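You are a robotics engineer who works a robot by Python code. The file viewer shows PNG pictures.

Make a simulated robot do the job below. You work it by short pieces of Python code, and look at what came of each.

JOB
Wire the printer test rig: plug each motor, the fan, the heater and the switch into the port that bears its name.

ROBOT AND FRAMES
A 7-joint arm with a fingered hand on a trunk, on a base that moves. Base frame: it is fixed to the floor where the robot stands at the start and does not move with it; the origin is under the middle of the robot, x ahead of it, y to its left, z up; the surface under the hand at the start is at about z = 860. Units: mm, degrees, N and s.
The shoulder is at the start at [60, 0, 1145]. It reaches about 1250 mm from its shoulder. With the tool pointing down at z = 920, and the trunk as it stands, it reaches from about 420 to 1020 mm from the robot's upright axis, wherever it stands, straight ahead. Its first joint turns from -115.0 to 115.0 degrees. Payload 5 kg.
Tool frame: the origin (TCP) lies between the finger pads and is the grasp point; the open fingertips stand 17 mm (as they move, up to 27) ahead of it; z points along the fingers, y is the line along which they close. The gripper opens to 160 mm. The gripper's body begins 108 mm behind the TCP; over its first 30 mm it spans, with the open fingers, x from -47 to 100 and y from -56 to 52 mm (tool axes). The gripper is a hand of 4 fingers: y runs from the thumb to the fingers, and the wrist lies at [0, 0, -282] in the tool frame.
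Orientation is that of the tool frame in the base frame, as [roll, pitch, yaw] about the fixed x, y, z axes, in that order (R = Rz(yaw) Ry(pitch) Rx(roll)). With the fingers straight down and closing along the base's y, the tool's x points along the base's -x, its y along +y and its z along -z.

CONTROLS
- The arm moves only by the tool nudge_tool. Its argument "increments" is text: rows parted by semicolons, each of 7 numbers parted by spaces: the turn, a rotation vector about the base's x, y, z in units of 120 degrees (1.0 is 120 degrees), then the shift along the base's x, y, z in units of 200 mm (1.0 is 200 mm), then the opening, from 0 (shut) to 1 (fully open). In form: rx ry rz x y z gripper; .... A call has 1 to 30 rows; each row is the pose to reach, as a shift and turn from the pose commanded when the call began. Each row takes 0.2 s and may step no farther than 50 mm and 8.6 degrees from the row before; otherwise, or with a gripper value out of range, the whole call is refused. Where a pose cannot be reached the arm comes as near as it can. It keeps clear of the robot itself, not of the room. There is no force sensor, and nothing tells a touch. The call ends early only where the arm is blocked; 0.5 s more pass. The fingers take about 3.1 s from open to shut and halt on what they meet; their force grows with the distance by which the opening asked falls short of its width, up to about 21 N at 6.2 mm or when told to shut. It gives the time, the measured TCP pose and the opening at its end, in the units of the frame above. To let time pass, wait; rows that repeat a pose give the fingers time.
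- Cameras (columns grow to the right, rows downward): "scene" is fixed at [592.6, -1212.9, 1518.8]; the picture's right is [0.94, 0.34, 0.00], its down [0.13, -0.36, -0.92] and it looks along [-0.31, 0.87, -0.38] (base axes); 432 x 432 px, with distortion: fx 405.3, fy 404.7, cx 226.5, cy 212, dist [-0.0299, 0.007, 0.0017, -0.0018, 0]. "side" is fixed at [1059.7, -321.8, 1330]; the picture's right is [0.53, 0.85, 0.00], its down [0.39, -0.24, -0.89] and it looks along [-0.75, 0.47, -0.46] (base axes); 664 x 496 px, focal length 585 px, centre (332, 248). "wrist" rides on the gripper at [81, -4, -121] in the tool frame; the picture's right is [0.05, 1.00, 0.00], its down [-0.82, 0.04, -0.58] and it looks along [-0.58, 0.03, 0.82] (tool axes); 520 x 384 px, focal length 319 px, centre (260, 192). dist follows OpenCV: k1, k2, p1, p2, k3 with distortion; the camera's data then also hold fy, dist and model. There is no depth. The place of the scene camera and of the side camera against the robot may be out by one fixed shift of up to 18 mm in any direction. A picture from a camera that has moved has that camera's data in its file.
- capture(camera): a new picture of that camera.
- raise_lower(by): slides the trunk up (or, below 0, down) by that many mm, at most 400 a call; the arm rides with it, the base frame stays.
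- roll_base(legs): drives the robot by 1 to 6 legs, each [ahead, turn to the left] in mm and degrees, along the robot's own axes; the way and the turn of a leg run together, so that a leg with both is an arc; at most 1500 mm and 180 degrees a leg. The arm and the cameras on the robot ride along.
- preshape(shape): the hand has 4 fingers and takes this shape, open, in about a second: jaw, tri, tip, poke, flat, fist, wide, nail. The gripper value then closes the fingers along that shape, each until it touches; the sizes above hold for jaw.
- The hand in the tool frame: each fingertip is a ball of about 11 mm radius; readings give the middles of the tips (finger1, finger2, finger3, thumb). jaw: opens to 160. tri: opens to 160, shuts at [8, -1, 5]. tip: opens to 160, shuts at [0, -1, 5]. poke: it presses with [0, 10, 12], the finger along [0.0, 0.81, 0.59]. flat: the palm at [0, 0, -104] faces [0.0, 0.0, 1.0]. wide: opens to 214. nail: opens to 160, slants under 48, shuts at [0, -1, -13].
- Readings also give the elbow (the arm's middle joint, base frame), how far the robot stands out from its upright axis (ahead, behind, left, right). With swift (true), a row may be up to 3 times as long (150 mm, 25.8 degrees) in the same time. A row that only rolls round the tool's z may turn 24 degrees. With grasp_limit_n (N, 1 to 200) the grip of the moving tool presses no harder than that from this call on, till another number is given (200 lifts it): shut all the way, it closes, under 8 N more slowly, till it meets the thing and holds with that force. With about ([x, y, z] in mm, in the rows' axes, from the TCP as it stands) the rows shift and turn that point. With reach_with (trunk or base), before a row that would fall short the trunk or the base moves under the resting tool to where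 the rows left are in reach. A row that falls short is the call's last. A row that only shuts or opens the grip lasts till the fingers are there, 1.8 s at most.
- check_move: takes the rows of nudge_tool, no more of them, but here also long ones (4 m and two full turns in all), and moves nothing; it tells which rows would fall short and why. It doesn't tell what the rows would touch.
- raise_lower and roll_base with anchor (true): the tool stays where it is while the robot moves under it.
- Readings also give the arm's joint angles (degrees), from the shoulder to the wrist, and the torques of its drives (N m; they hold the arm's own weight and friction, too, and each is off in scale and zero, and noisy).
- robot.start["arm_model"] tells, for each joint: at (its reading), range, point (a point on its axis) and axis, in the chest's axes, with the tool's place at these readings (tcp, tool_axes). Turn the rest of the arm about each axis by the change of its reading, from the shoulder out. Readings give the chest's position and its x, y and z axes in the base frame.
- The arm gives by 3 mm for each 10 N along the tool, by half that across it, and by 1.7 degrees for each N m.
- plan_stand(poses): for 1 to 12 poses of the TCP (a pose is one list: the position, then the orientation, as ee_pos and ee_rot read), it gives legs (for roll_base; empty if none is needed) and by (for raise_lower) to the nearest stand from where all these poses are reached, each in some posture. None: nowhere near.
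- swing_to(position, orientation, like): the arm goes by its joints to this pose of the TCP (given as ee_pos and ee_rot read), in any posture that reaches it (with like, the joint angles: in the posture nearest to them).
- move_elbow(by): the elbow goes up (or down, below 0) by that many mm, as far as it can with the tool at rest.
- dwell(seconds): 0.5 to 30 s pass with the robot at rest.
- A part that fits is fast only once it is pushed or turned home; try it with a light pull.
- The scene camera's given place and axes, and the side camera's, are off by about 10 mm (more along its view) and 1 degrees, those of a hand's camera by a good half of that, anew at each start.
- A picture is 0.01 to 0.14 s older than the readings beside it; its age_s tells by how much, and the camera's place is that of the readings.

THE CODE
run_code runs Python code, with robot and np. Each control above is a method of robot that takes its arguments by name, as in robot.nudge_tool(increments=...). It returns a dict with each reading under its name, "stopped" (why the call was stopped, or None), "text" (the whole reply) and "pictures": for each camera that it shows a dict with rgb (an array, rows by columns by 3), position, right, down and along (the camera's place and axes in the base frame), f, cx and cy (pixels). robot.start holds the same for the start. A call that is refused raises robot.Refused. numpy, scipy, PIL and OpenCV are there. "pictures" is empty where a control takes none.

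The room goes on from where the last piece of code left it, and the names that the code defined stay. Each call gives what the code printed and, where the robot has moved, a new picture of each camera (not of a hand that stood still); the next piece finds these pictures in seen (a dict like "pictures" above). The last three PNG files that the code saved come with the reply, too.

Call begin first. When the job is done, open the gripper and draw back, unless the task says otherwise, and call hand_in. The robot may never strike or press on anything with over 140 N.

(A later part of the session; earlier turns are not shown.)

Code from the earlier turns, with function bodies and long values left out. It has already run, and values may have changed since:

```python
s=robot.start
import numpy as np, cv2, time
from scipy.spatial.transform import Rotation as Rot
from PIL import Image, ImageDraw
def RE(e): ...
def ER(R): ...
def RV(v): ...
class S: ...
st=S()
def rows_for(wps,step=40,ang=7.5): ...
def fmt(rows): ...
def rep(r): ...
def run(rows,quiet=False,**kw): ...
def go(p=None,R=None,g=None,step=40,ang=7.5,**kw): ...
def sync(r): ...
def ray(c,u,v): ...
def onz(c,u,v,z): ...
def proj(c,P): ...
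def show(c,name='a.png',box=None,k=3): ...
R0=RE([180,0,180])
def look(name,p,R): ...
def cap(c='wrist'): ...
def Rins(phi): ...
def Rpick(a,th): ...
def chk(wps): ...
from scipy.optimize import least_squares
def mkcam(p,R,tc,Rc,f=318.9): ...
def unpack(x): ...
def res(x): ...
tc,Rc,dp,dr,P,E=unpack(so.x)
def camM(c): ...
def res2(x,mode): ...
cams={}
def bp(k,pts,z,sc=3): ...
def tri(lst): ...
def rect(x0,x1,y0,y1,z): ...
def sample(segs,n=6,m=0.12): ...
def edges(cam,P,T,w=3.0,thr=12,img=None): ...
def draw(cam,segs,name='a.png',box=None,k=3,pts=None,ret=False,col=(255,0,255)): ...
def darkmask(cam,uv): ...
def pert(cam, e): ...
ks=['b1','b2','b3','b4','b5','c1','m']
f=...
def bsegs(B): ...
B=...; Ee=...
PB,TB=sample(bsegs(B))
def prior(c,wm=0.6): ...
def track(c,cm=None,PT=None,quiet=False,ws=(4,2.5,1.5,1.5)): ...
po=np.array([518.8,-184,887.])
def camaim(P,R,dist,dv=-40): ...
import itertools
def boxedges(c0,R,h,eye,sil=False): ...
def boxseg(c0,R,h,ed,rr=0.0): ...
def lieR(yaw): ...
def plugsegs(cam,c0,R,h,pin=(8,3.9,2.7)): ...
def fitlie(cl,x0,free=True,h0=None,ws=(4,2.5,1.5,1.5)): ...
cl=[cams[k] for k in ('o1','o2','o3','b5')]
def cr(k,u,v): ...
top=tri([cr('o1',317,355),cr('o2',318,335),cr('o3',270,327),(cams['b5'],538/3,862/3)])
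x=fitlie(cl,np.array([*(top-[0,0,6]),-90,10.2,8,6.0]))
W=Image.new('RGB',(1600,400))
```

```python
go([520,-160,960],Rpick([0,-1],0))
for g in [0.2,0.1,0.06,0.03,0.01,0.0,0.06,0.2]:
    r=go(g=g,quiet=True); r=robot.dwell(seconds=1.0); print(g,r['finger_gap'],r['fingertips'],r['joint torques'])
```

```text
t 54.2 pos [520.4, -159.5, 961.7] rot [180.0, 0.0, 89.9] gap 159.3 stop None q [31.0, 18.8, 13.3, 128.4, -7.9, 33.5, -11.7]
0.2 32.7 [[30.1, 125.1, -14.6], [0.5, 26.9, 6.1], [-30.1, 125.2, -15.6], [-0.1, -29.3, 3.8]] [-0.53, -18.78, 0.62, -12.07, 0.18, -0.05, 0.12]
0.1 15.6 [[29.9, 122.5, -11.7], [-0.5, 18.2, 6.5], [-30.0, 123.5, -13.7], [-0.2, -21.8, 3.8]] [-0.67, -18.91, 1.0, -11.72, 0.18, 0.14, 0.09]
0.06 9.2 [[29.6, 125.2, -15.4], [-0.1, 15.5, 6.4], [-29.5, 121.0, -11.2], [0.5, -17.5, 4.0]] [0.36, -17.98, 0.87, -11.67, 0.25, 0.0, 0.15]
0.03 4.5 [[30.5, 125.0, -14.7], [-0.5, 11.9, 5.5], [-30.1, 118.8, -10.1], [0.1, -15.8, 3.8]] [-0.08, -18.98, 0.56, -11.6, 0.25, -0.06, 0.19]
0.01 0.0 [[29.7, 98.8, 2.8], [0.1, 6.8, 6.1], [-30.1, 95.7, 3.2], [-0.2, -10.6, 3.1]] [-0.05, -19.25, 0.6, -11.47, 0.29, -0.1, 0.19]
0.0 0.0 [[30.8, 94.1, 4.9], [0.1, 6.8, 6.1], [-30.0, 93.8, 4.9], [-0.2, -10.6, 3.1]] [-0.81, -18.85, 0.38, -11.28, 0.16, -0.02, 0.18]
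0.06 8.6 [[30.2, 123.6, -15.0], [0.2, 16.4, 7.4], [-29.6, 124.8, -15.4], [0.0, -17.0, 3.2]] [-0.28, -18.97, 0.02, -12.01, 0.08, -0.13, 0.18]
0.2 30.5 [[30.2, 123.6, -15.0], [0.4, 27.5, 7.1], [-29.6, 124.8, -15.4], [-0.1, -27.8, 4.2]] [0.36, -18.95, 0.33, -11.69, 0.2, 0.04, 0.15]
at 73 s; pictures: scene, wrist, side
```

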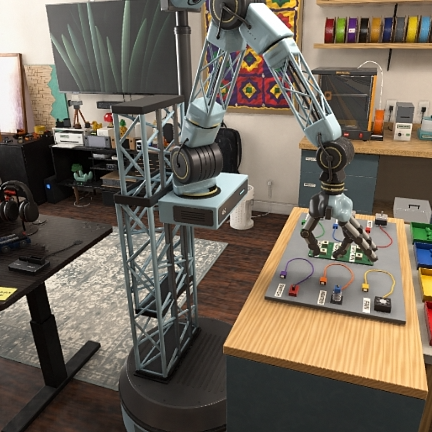

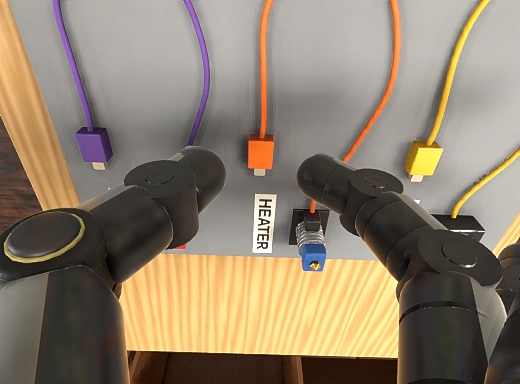

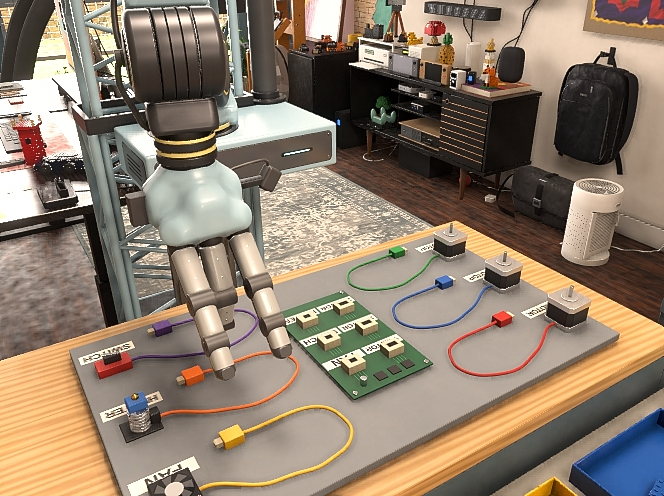

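```python
PIN=np.array([0,-0.7,5.3]); ZP=877.8; HP=np.array([10.7,8.33,5.6])
def cmd_for(P,R,pt=PIN): return np.array(P,float)-RV(dr)@R@pt-dp
def Rcmd(Rtrue): return RV(-dr)@Rtrue
TH=30
plug=np.array([520.15,-188.4,883.4]); a=np.array([0,-1.,0])
Rp=Rcmd(Rpick(a,TH))
tgt=plug-2*a; tgt[2]=ZP+12.5
go(cmd_for(tgt+[0,0,50],Rp),Rp,g=0.2)
go(cmd_for(tgt+[0,0,18],Rp),step=15); robot.dwell(seconds=0.5)
c=cap(); cm=prior(c)
x=fitlie([cm],np.r_[plug,-90,HP],free=False); print(x)
def toolpose(cm):
    R=camM(cm)@Rc.T; return cm['position']-R@tc,R
def tipsegs(cm,r):
    p,R=toolpose(cm); S_=[]
    for t,rad in ((r['fingertips'][1],10.5),(r['fingertips'][3],12.8)):
        C=p+R@np.array(t); d=C-cm['position']; d/=np.linalg.norm(d); e1=np.cross(d,cm['down']); e1/=np.linalg.norm(e1); e2=np.cross(d,e1)
        pts=[C+rad*(e1*np.cos(q)+e2*np.sin(q)) for q in np.linspace(0,2*np.pi,25)]
        S_+=[(pts[i],pts[i+1],(0,255,0)) for i in range(24)]
    return S_
draw(cm,plugsegs(cm,x[:3],lieR(x[3]),HP)+tipsegs(cm,st.last),box=(160,90,360,240),k=7)
print(st.last['fingertips'],st.last['joint torques'])
```

```text
t 73.8 pos [518.8, -185.2, 943.4] rot [-179.9, 29.7, 89.8] gap 30.6 stop None q [9.1, 22.7, 3.9, 132.7, -58.2, 37.2, 46.1]
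t 74.8 pos [520.7, -184.2, 913.0] rot [-179.8, 29.8, 89.9] gap 30.6 stop None q [7.3, 26.4, 2.0, 133.0, -62.7, 34.9, 51.6]
[ 521.08 -189.61  881.05  -89.72   10.7     8.32    5.6     0.     -0.     -0.04]
[[30.5, 124.8, -14.6], [0.4, 27.5, 7.1], [-29.6, 124.8, -15.4], [-0.1, -27.8, 4.2]] [-0.31, -20.61, -0.45, -9.58, -0.38, 0.81, 0.24]
at 75 s; pictures: scene, wrist, side, a.png
```

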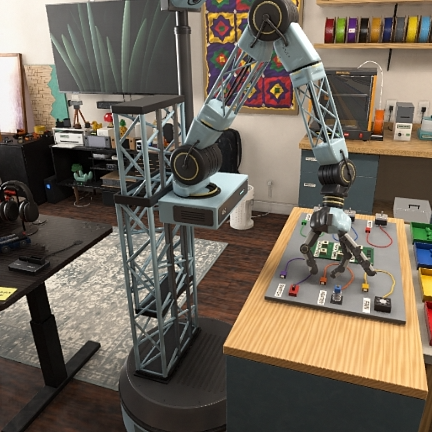

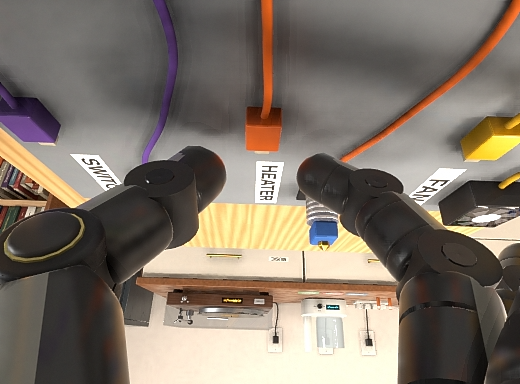

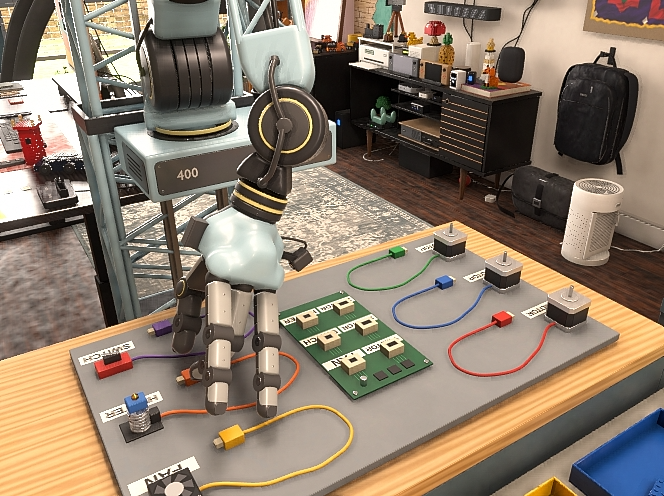

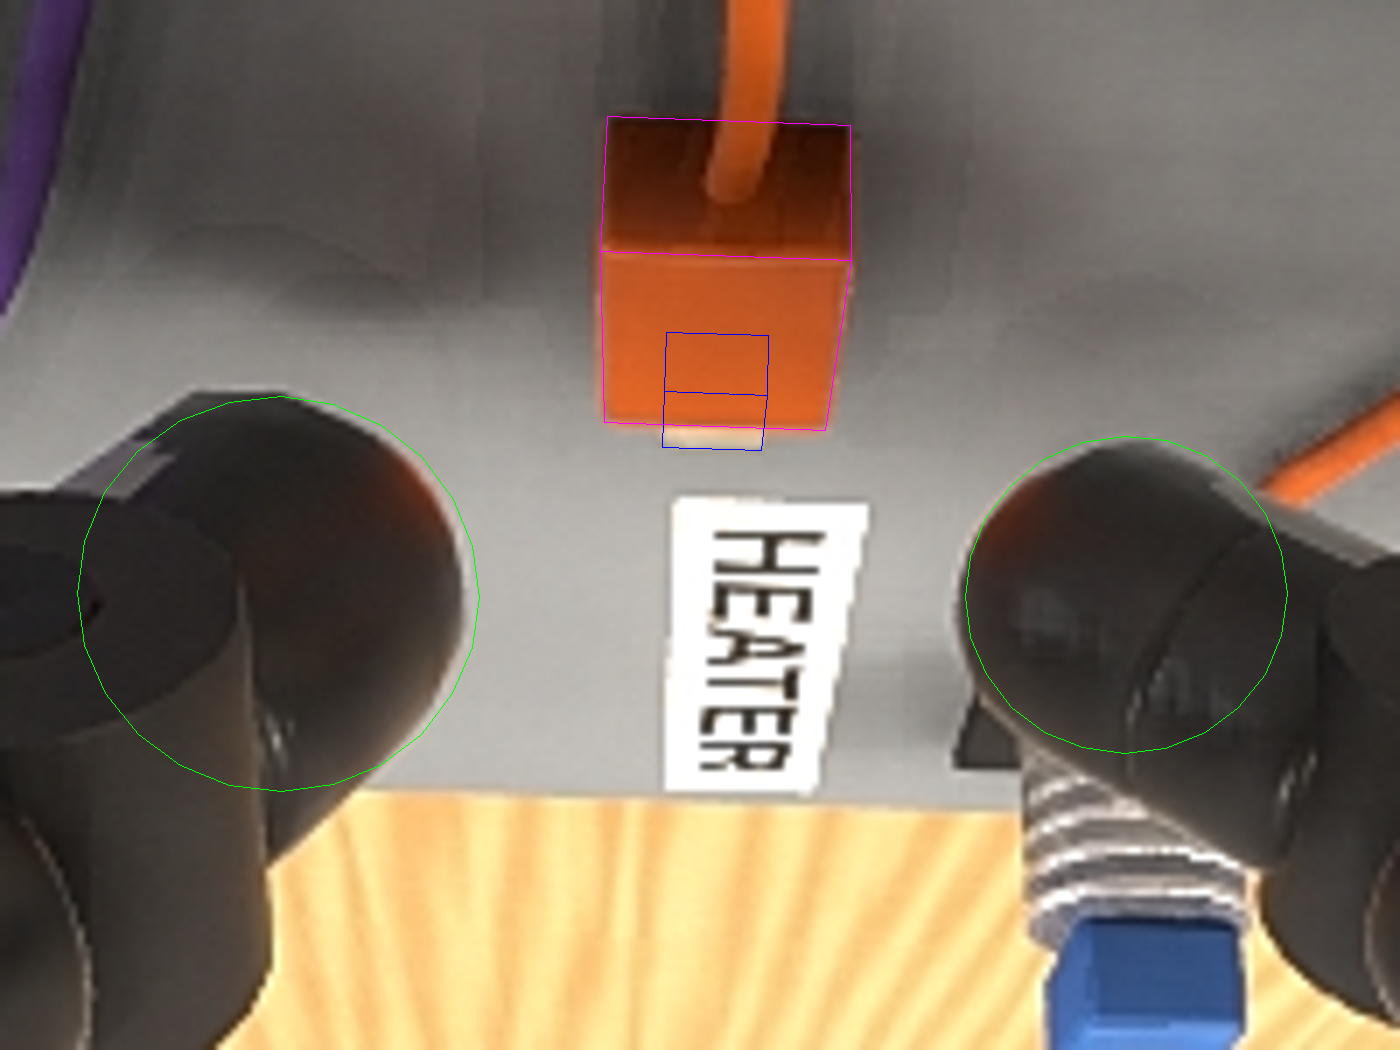

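```python
tgt=np.array([520.8,-186.9,ZP+12.5])
xx=x.copy()
for dz in [8,3,1,0,-1,-2,-3,-4]:
    r=go(cmd_for(tgt+[0,0,dz],Rp),step=5,quiet=True); r=robot.dwell(seconds=0.5)
    c=cap(); cm=mkcam(st.p+dp,RV(dr)@st.R,tc,Rc); cm['rgb']=c['rgb']
    xx=fitlie([cm],np.r_[xx[:4],HP],free=False)
    print(dz,np.array(r['ee_pos'])-st.p-dp,xx[:4],r['joint torques'],r['fingertips'][1],r['fingertips'][3],r['fingertips'][0])
    if dz==8: t0=np.array(r['joint torques'])
    if dz<2 and r['joint torques'][1]-t0[1]>3: break
draw(cm,plugsegs(cm,xx[:3],lieR(xx[3]),HP)+tipsegs(cm,r),box=(160,90,360,240),k=7)
```

```text
8 [-1.   -0.15 -0.29] [ 521.2  -188.9   880.98  -89.52] [0.04, -20.92, 0.23, -7.64, -0.42, 0.96, 0.27] [0.4, 27.5, 7.1] [-0.1, -27.8, 4.2] [30.5, 124.8, -14.6]
3 [-1.7  -1.15  0.21] [ 521.68 -188.39  880.82  -89.73] [0.74, -21.48, -0.3, -8.75, -0.24, 0.89, 0.16] [0.4, 27.5, 7.1] [-0.1, -27.8, 4.2] [30.5, 124.8, -14.6]
1 [-0.8  -0.65  0.21] [ 520.78 -188.77  881.6   -89.74] [0.4, -22.2, -0.48, -7.22, -0.33, 0.74, 0.15] [0.4, 27.5, 7.1] [0.5, -29.9, 4.6] [30.5, 124.8, -14.6]
0 [-1.3  -0.95 -0.59] [ 521.56 -188.76  881.45  -89.55] [-0.28, -19.75, -0.34, -6.45, -0.09, 0.55, 0.21] [0.4, 27.5, 7.1] [-0.1, -27.8, 4.8] [30.5, 124.8, -14.6]
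-1 [-1.2  -1.05  1.41] [ 520.66 -188.84  880.36  -89.74] [-0.32, -18.43, -0.1, -6.75, 0.29, 0.19, 0.32] [0.4, 27.5, 7.1] [-0.3, -28.5, 4.1] [30.5, 124.8, -14.6]
-2 [-1.2  -1.05  2.41] [ 520.73 -188.96  879.42  -89.84] [0.26, -18.81, 0.17, -6.77, 0.36, -0.27, 0.34] [0.4, 27.5, 7.1] [-0.3, -28.5, 4.1] [30.5, 124.8, -14.6]
-3 [-1.1  -1.15  3.31] [ 520.64 -188.51  879.29  -89.67] [0.13, -18.5, -0.06, -5.6, 0.33, -0.46, 0.46] [-0.1, 27.0, 6.1] [-0.3, -28.5, 4.1] [30.5, 124.8, -14.6]
-4 [-1.3  -0.85  2.81] [ 521.53 -188.34  878.32  -90.08] [-0.58, -17.8, 0.59, -6.69, 0.02, -1.29, 0.42] [-0.4, 23.7, 5.8] [-0.2, -27.7, 3.6] [30.4, 123.8, -14.0]
at 84 s; pictures: scene, wrist, side, a.png
```

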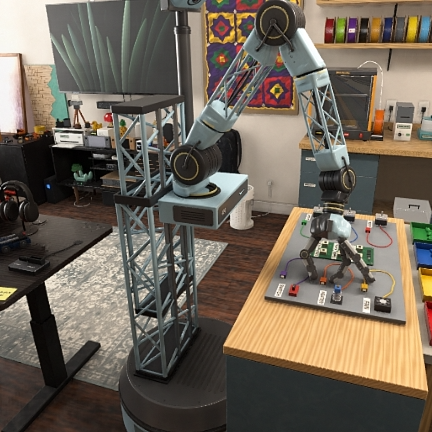

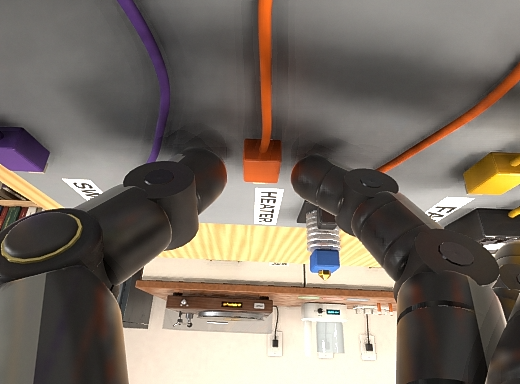

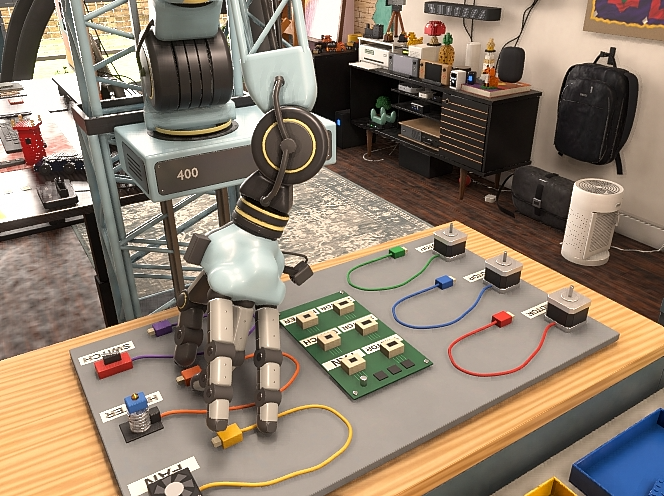

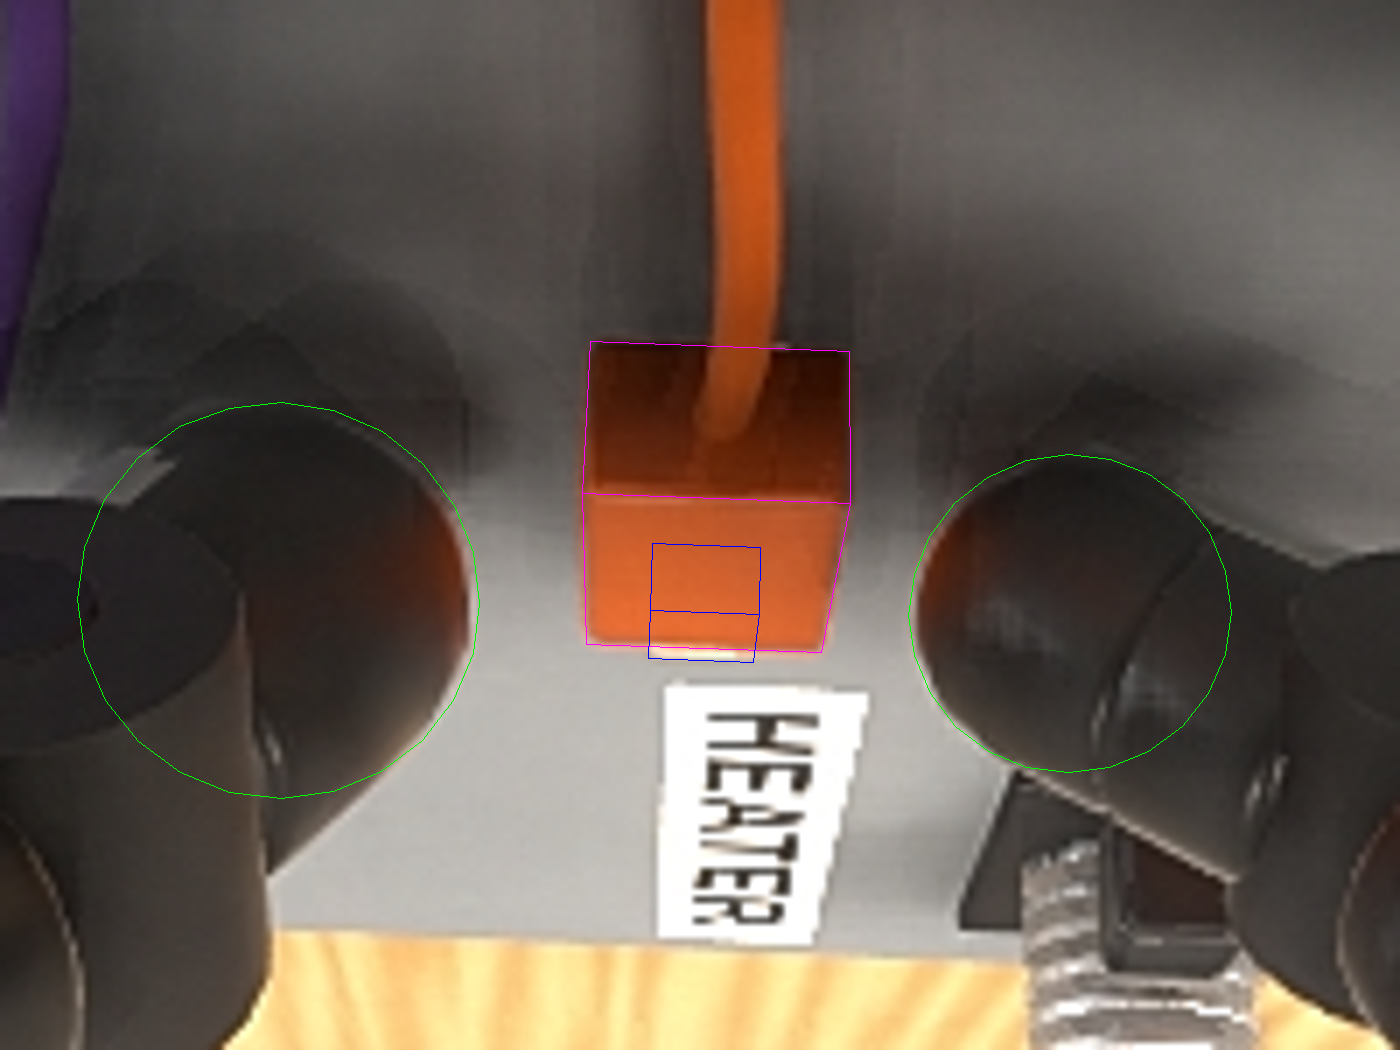

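```python
r=go(cmd_for(tgt+[0,0,1.5],Rp),step=5,quiet=True)
r=go(cmd_for(tgt+[0,0,-0.7],Rp),step=5,quiet=True)
r=go(g=0.04); r=robot.dwell(seconds=1.0); print(r['finger_gap'],r['fingertips'],r['joint torques'])
c=cap(); cm=prior(c); xx=fitlie([cm],np.r_[520.8,-188.8,881.5,-90,HP],free=False); print(xx)
A=draw(cm,plugsegs(cm,xx[:3],lieR(xx[3]),HP)+tipsegs(cm,r),box=(200,110,330,220),k=6,ret=True)
r=go(st.p+[0,0,16],step=4); r=robot.dwell(seconds=1.0); print(r['finger_gap'],r['fingertips'],r['joint torques'])
c=cap(); cm=prior(c); Bq=draw(cm,tipsegs(cm,r),box=(200,110,330,220),k=6,ret=True)
W=Image.new('RGB',(1560,660)); W.paste(A,(0,0)); W.paste(Bq,(780,0)); W.save('a.png')
```

```text
t 85.7 pos [519.5, -185.3, 894.6] rot [-179.4, 29.8, 90.0] gap 12.5 stop None q [6.4, 28.7, 0.9, 132.7, -64.6, 33.8, 54.0]
11.3 [[30.0, 110.3, -3.8], [-0.1, 14.2, 5.8], [-29.7, 105.6, -0.5], [-0.7, -19.3, 4.6]] [-0.79, -20.69, -1.13, -6.84, 0.1, 0.48, -0.06]
[ 519.64 -184.64  882.65  -85.39   10.7     8.34    5.6     0.     -0.      0.08]
t 88.3 pos [520.3, -184.5, 909.6] rot [-179.9, 29.7, 89.9] gap 4.3 stop None q [6.9, 26.8, 1.4, 133.0, -63.0, 34.4, 52.0]
5.9 [[30.3, 125.2, -15.0], [0.3, 13.3, 6.7], [-30.3, 119.4, -10.0], [0.3, -16.0, 3.9]] [0.17, -20.47, -0.96, -8.96, -0.37, 0.96, 0.21]
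at 89 s; pictures: scene, wrist, side, a.png
```

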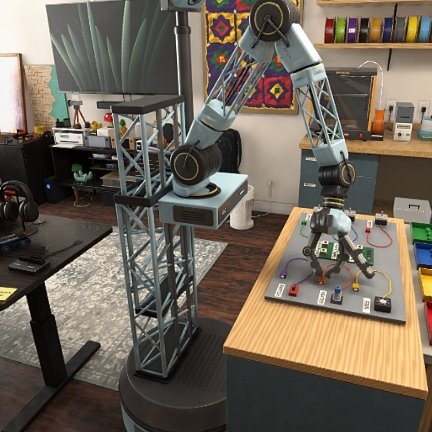

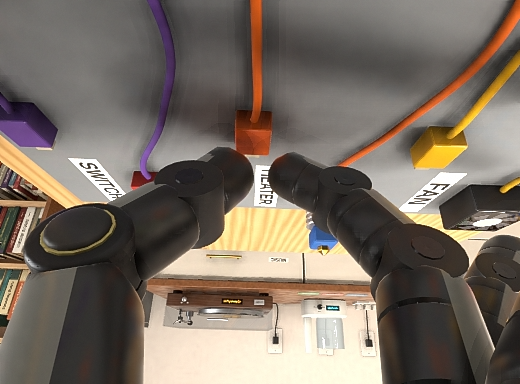

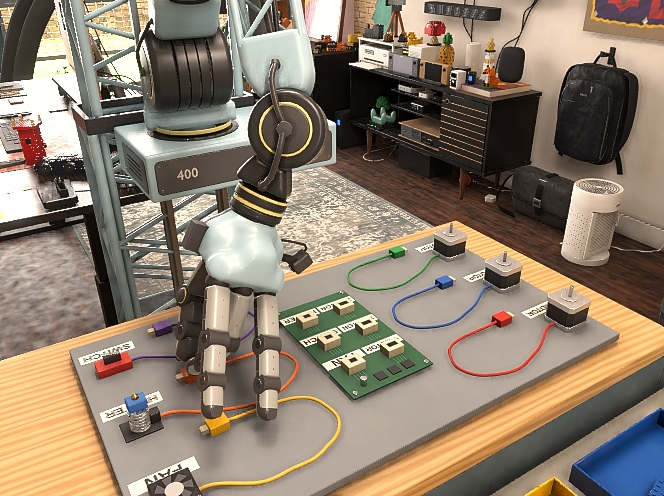

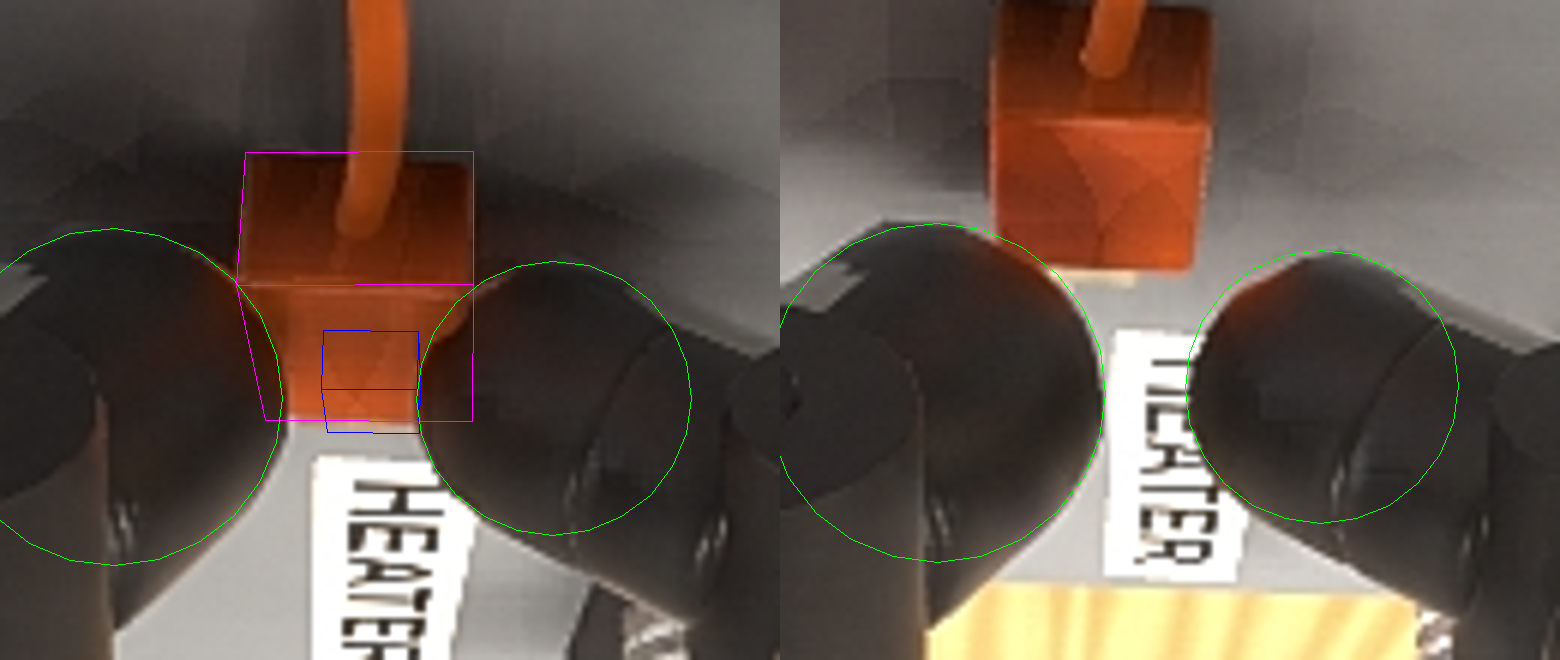

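```python
go(st.p+[0,0,60],g=0.2)
sc=seen['side']
Rs=np.stack([sc['along'],sc['right'],sc['down']],1); U,_,Vt=np.linalg.svd(Rs); Rs=U@Vt
ps=sc['position']+190*sc['along']+25*sc['down']
wp=[([620,-180,1050],RV([0,0,-30])@R0,None),(ps,Rs,None)]
chk(wp); run(rows_for(wp))
W=Image.new('RGB',(1600,1400)); shots={}
for i,(sh,g) in enumerate([('tip',0.1),('jaw',0.1),('nail',0.1),('nail',0.0)]):
    if i<3: robot.preshape(shape=sh); st.g=1.0
    go(g=g,quiet=True); r=robot.dwell(seconds=1.5); a=cap('side'); shots[(sh,g)]=(a,r); print(sh,r['finger_gap'],r['fingertips'])
    W.paste(Image.fromarray(a['rgb']).crop((182,160,482,422)).resize((800,700),Image.LANCZOS),(800*(i%2),700*(i//2)))
W.save('a.png')
```

```text
t 90.2 pos [520.0, -185.5, 969.6] rot [-180.0, 29.7, 89.9] gap 30.4 stop None q [9.1, 19.5, 3.8, 132.4, -54.6, 38.9, 41.3]
every row is in reach
fingertips at the last pose, as now bent (base frame): [[964.0, -115.0, 1222.0], [943.0, -219.0, 1217.0], [1009.0, -149.0, 1245.0], [913.0, -264.0, 1219.0]]
t 94.2 pos [929.8, -237.2, 1221.2] rot [180.0, 27.1, 147.9] gap 31.2 stop None q [26.5, 36.6, 24.3, 67.7, -29.9, 55.4, -55.3]
tip 16.5 [[30.1, 125.2, -15.6], [0.2, 17.6, 6.3], [-29.5, 123.6, -14.8], [0.2, -19.6, 4.8]]
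jaw 16.9 [[29.8, 18.7, 6.4], [0.0, 19.0, 5.8], [-30.7, 18.5, 6.1], [0.2, -20.9, 4.1]]
nail 16.8 [[30.0, 125.0, -15.4], [-0.5, 18.5, -12.3], [-30.1, 124.1, -14.8], [0.0, -20.7, -13.5]]
nail 0.0 [[30.1, 95.0, 4.1], [-0.3, 5.7, -12.4], [-30.1, 97.1, 4.0], [0.4, -10.6, -14.9]]
at 114 s; pictures: scene, wrist, side, a.png
```

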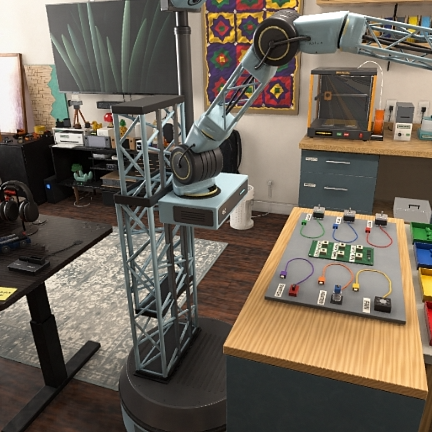

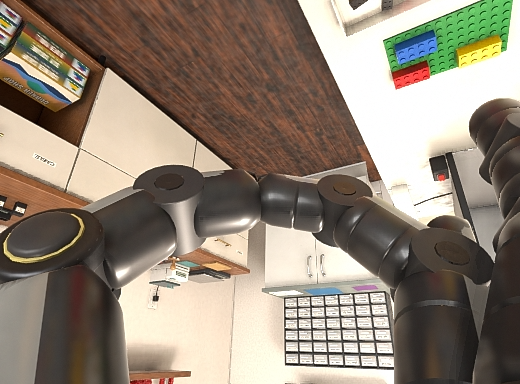

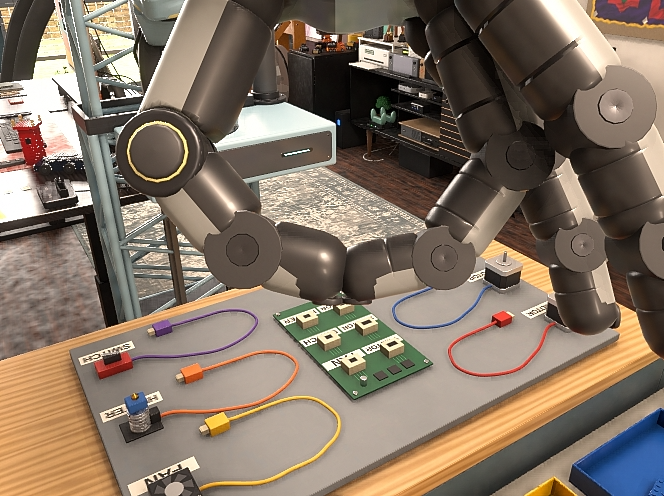

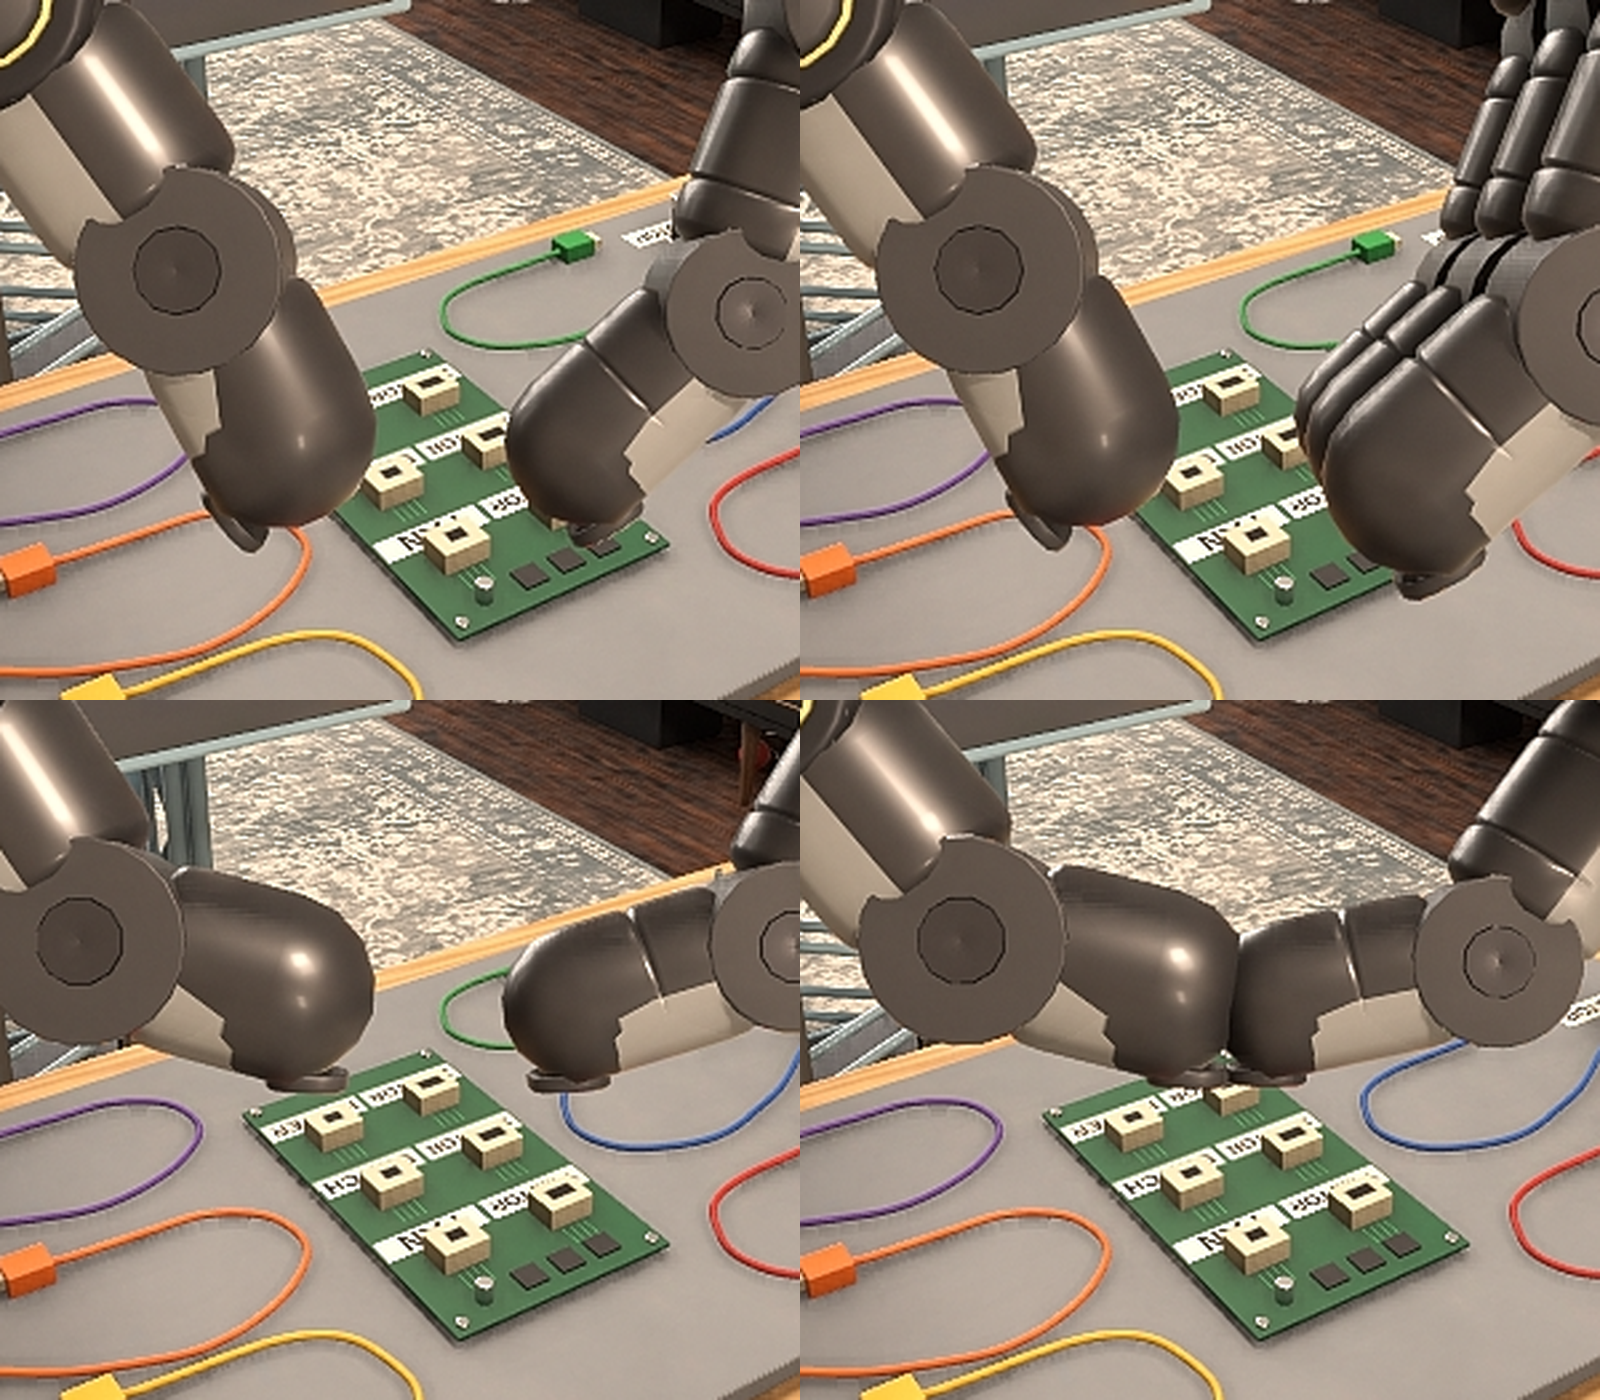

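```python
robot.preshape(shape='tip'); st.g=1.0
run(rows_for([([640,-180,1060],RV([0,0,-30])@R0,None),([540,-190,975],Rpick([0,-1],-25),None)]))
robot.dwell(seconds=0.5); c=cap(); cm=prior(c); cams['o4']=cm
def findplug(cm,col,z=ZP+11):
    hsv=cv2.cvtColor(cm['rgb'],cv2.COLOR_RGB2HSV); h,s_,v=[hsv[...,i].astype(int) for i in range(3)]
    lo,hi=dict(orange=(6,19),yellow=(20,34),green=(50,75),blue=(100,118),purple=(125,148),red=(172,185))[col]
    m=((((h>=lo)&(h<=hi))|((h+180>=lo)&(h+180<=hi)))&(s_>95)&(v>50)).astype(np.uint8)
    m=cv2.morphologyEx(m,cv2.MORPH_OPEN,np.ones((11,11),np.uint8)); n,lab,stt,cen=cv2.connectedComponentsWithStats(m); out=[]
    for i in range(1,n):
        P=onz(cm,*(cen[i]+.5),z-4)
        if 385<P[0]<715 and abs(P[1]-7)<250 and stt[i,4]<3000: out.append((P,stt[i,4]))
    return out
for col in ('orange','yellow','purple'): print(col,findplug(cm,col))
show(c,k=2.5)
```

```text
t 118.7 pos [543.3, -190.3, 978.2] rot [-179.8, -25.1, 90.1] gap 159.6 stop None q [53.1, 28.3, 25.0, 116.5, 13.0, 51.0, -39.0]
orange [(array([ 516.14, -190.07,  884.8 ]), np.int32(653))]
yellow [(array([ 610.12, -195.04,  884.8 ]), np.int32(688))]
purple []
at 119 s; pictures: scene, wrist, side, a.png
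```

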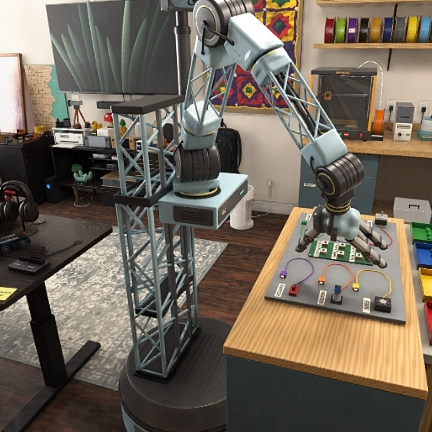

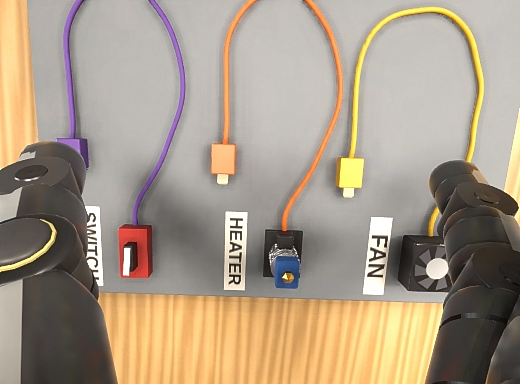

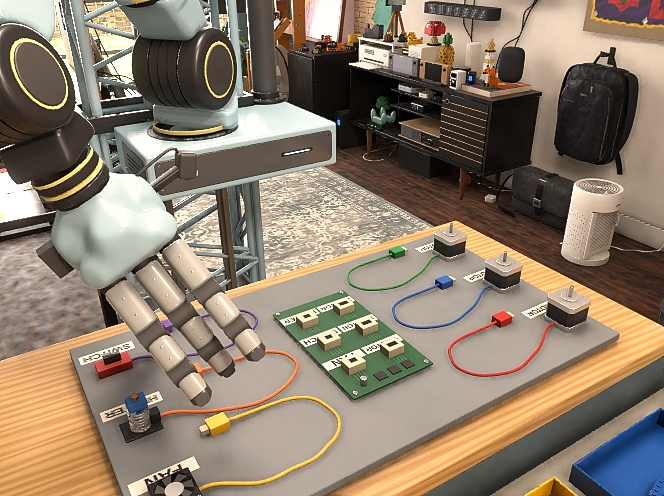

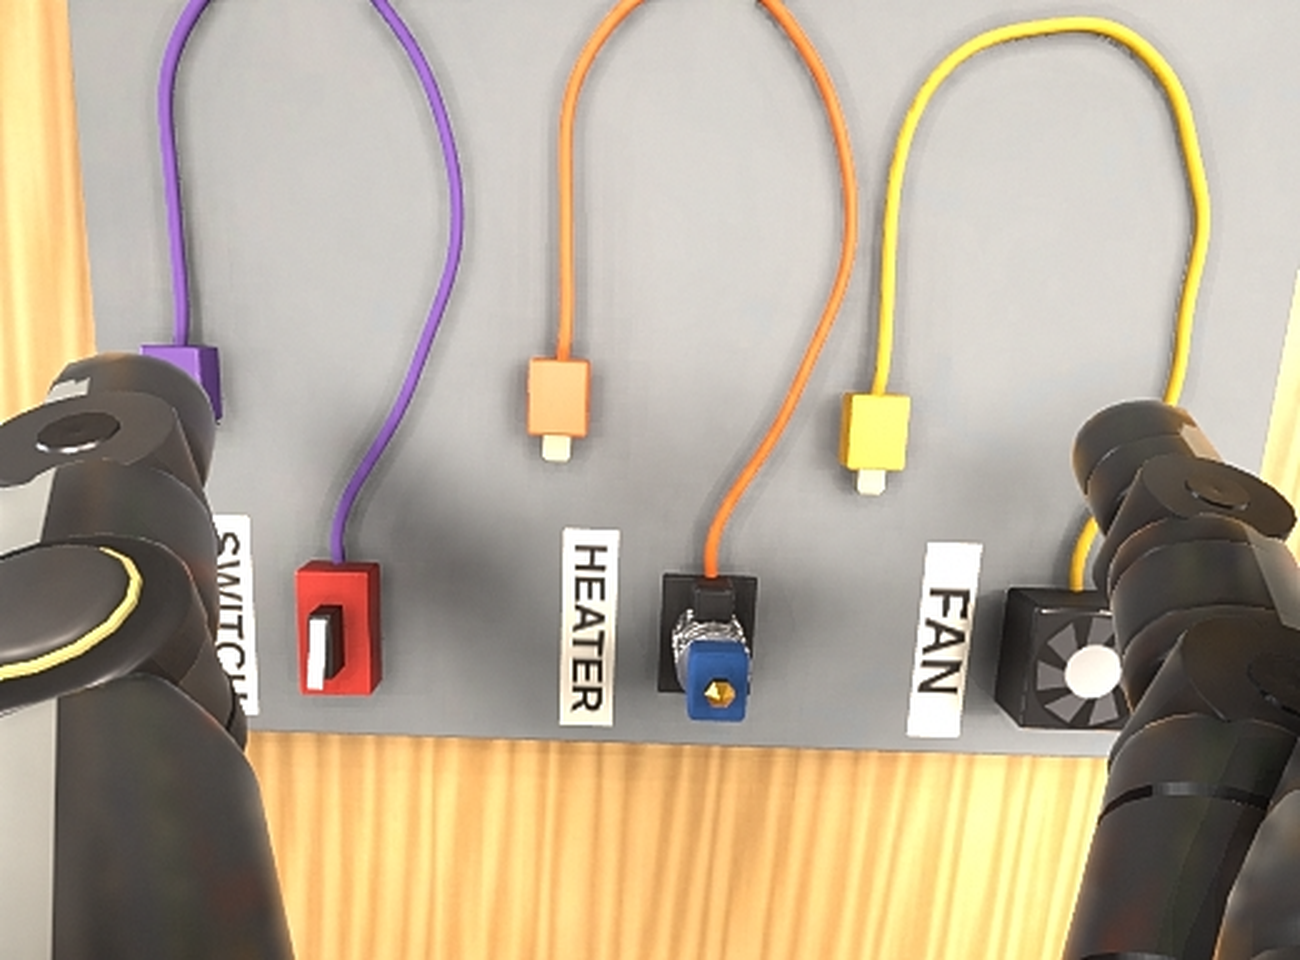

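```python
ZPL=882.3
x=fitlie([cm],np.r_[516.1,-190,ZPL,-90,HP],free=False); print(x)
def hover_fit(x,Rp,dz,g=0.17,back=1.0):
    a=lieR(x[3])[:,0]; t=x[:3]-back*a; t[2]=890.3
    go(cmd_for(t+[0,0,dz],Rp),Rp,g=g,step=20,quiet=True); r=robot.dwell(seconds=0.5)
    c=cap(); cm=mkcam(st.p+dp,RV(dr)@st.R,tc,Rc); cm['rgb']=c['rgb']
    xn=fitlie([cm],np.r_[x[:4],HP],free=False,ws=(6,4,2.5,1.5)); print('hover',xn[:4],r['joint torques'])
    return xn,cm
Rp=Rcmd(Rpick(lieR(x[3])[:,0],30))
go(cmd_for([x[0],x[1],940],Rp),Rp,g=0.17)
xn,cm=hover_fit(x,Rp,10)
t=np.array([xn[0],x[1]+1.0,890.3])
for dz in (2,-0.5):
    r=go(cmd_for(t+[0,0,dz],Rp),step=5,quiet=True); print(r['joint torques'],r['finger_gap'])
ims=[]
def snap(box=(200,110,330,220),k=4):
    c=cap(); ims.append(draw(prior(c),[],box=box,k=k,ret=True)); return c
def sheet(n=3,name='a.png'):
    w,h=ims[0].size; W=Image.new('RGB',(w*min(n,len(ims)),h*((len(ims)+n-1)//n)))
    for i,im in enumerate(ims): W.paste(im,(w*(i%n),h*(i//n)))
    W.save(name); ims.clear()
snap()
r=go(g=0.0,grasp_limit_n=4); print(r['finger_gap'],r['fingertips'],r['joint torques']); snap()
r=go(st.p+[0,0,4],step=4); print(r['finger_gap'],r['fingertips'],r['joint torques']); snap()
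r=go(st.p+[0,0,4],step=4); print(r['finger_gap'],r['fingertips'],r['joint torques']); snap()
r=robot.dwell(seconds=2); print(r['finger_gap'],r['fingertips'],r['joint torques']); snap()
sheet()
```

```text
[ 515.52 -189.48  877.99  -88.23   10.7     8.05    5.6     0.      0.     -0.02]
t 121.2 pos [515.7, -187.7, 945.0] rot [-179.8, 29.7, 91.8] gap 60.9 stop None q [9.2, 22.0, 3.5, 133.8, -60.1, 36.2, 45.6]
hover [ 518.   -190.74  879.46  -91.26] [-0.36, -20.42, -0.41, -8.98, -0.3, 0.95, 0.17]
[-1.78, -20.94, -0.25, -8.07, -0.26, 0.86, 0.17] 26.8
[-0.09, -20.69, -2.0, -9.32, -0.24, 0.25, 0.3] 27.0
t 125.7 pos [515.6, -185.4, 894.5] rot [-179.5, 30.0, 92.1] gap 12.1 stop None q [6.3, 28.2, 0.7, 133.9, -67.1, 32.9, 54.7]
12.1 [[29.8, 116.2, -6.4], [0.2, 14.4, 5.4], [-30.2, 114.7, -7.3], [-0.6, -20.2, 3.5]] [-0.43, -19.48, -0.5, -8.35, -0.4, -0.04, 0.5]
t 126.4 pos [516.5, -186.2, 898.3] rot [-179.7, 29.9, 92.0] gap 10.8 stop None q [6.3, 27.7, 0.6, 134.1, -67.1, 32.8, 54.5]
10.8 [[29.5, 108.4, -2.5], [0.1, 14.5, 6.4], [-29.7, 112.0, -5.1], [-0.6, -20.2, 3.5]] [0.81, -20.98, -0.63, -7.53, -0.39, 0.92, 0.16]
t 127.0 pos [517.5, -186.5, 902.4] rot [-179.7, 29.9, 92.0] gap 9.8 stop None q [6.6, 27.3, 0.9, 133.9, -66.3, 33.1, 53.5]
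9.8 [[29.9, 115.0, -6.5], [0.4, 16.1, 7.4], [-30.3, 111.2, -4.2], [-0.6, -20.2, 3.5]] [0.14, -20.7, 0.39, -8.12, -0.22, 0.91, 0.14]
9.8 [[29.9, 115.7, -7.6], [0.4, 16.1, 7.4], [-30.3, 111.2, -4.2], [-0.6, -20.2, 3.5]] [-0.13, -21.03, -0.62, -8.04, -0.27, 0.97, 0.19]
at 129 s; pictures: scene, wrist, side, a.png
```

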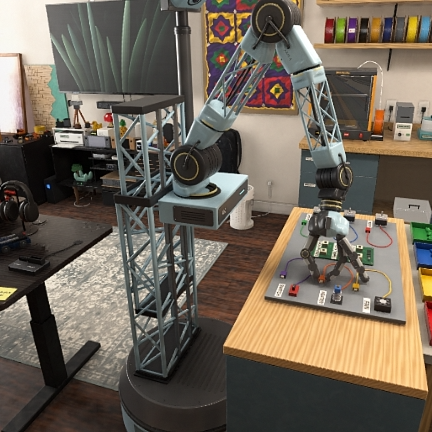

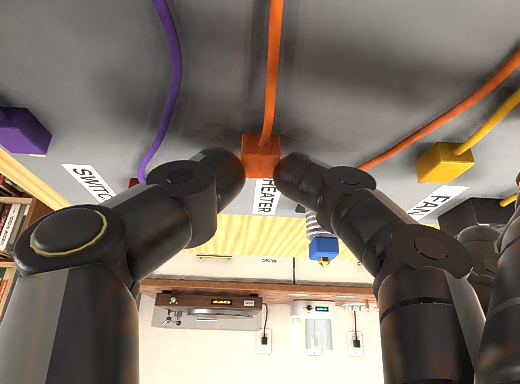

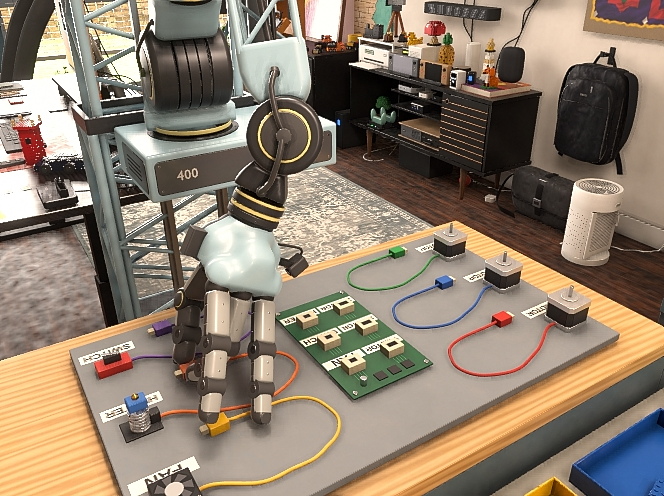

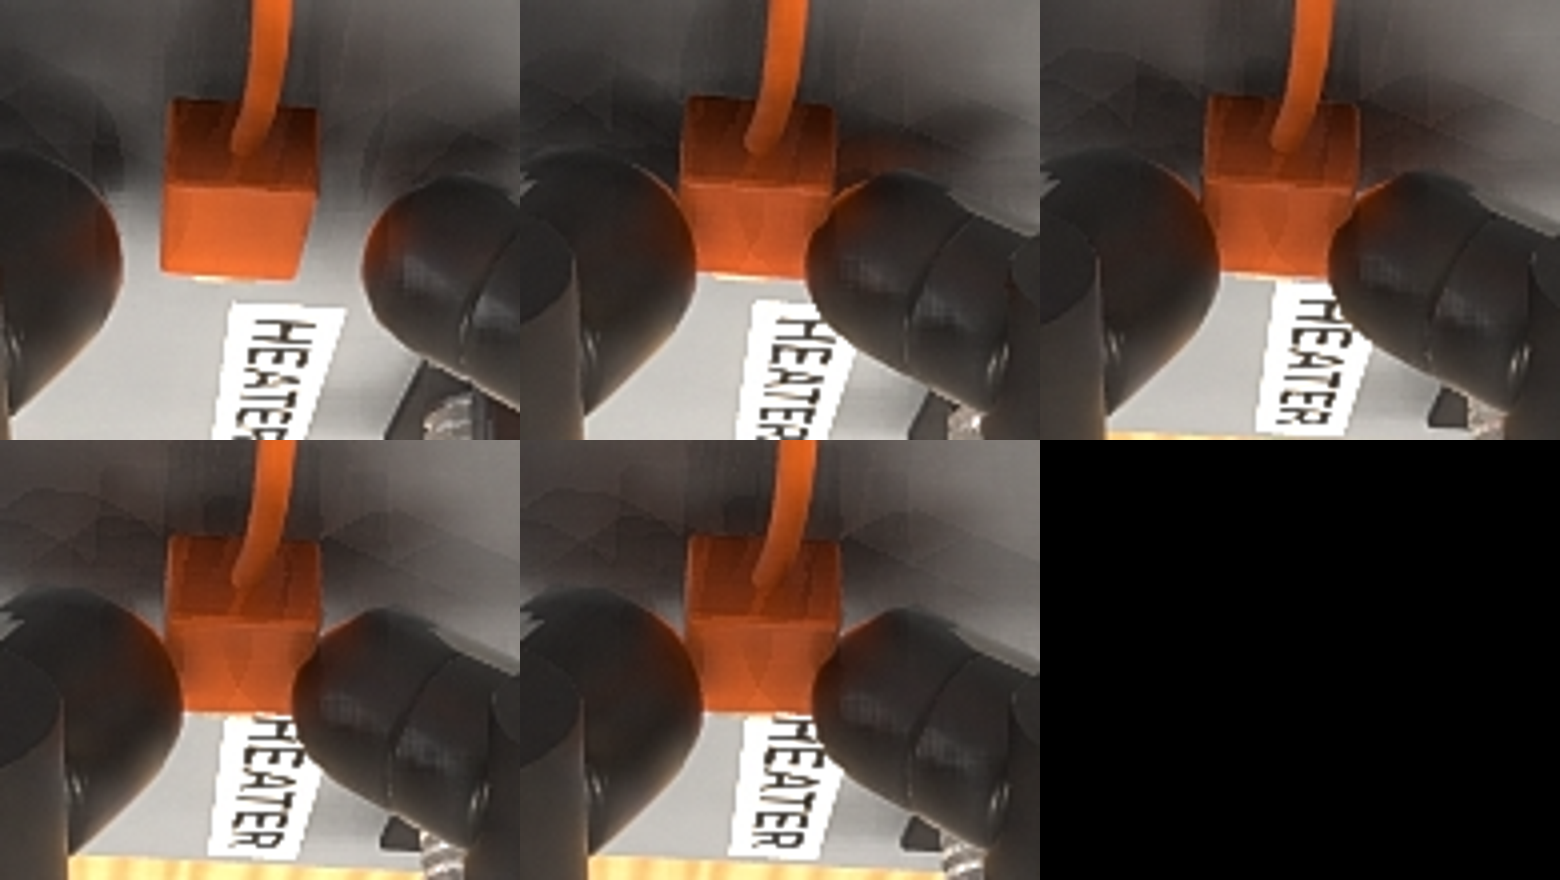

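```python
go(st.p+[0,0,-4],quiet=True)
for F in (6,8,11):
    r=go(g=0.0,grasp_limit_n=F,quiet=True); r=robot.dwell(seconds=1.5); print(F,r['finger_gap'],r['fingertips']); snap()
    if r['finger_gap']<6: break
go(st.p+[0,0,-3],quiet=True,grasp_limit_n=4); r=go(g=0.17); snap()
go(st.p+[0,0,70]); sheet(4)
am=s['arm_model']; AX=np.array(am['axis'],float); AX/=np.linalg.norm(AX,axis=1)[:,None]; PT=np.array(am['point'],float); Q0=np.array(am['at']); RG=np.array(am['range'])
def fk(q,chest=(1.2,-0.2,1144.9)):
    R=np.eye(3); t=np.zeros(3); pts=[]
    for i in range(7):
        pts.append(R@PT[i]+t+chest); Ri=RV(AX[i]*(q[i]-Q0[i])); t=R@(PT[i]-Ri@PT[i])+t; R=R@Ri
    return R@np.array(am['tcp'])+t+chest,R@np.array(am['tool_axes']).T,np.array(pts)
print(fk(st.last['joint angles'],st.last['chest position'])[:2],st.last['ee_pos'],RE(st.last['ee_rot']))
```

```text
6 9.8 [[29.9, 115.7, -7.6], [0.4, 16.1, 7.4], [-30.3, 111.2, -4.2], [-0.6, -20.2, 3.5]]
8 10.0 [[30.1, 112.4, -3.8], [-0.1, 15.0, 7.9], [-29.6, 106.7, -1.7], [0.1, -20.0, 4.5]]
11 6.8 [[29.8, 100.3, 2.1], [0.1, 8.1, 4.4], [-29.6, 94.9, 3.8], [0.9, -14.1, 2.9]]
t 137.3 pos [517.7, -186.9, 894.6] rot [-179.6, 29.9, 91.9] gap 29.0 stop None q [6.2, 28.2, 0.5, 133.9, -67.2, 32.7, 54.8]
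t 138.2 pos [516.5, -186.7, 966.0] rot [-179.8, 29.8, 92.0] gap 27.4 stop None q [10.3, 19.3, 5.0, 133.5, -57.1, 38.1, 41.8]
(array([ 517.95, -186.51,  966.4 ]), array([[-0.03,  1.  ,  0.01],
       [ 0.87,  0.03, -0.5 ],
       [-0.5 , -0.  , -0.87]])) [516.5, -186.7, 966.0] [[-0.03  1.    0.01]
 [ 0.87  0.03 -0.5 ]
 [-0.5  -0.   -0.87]]
at 138 s; pictures: scene, wrist, side
```

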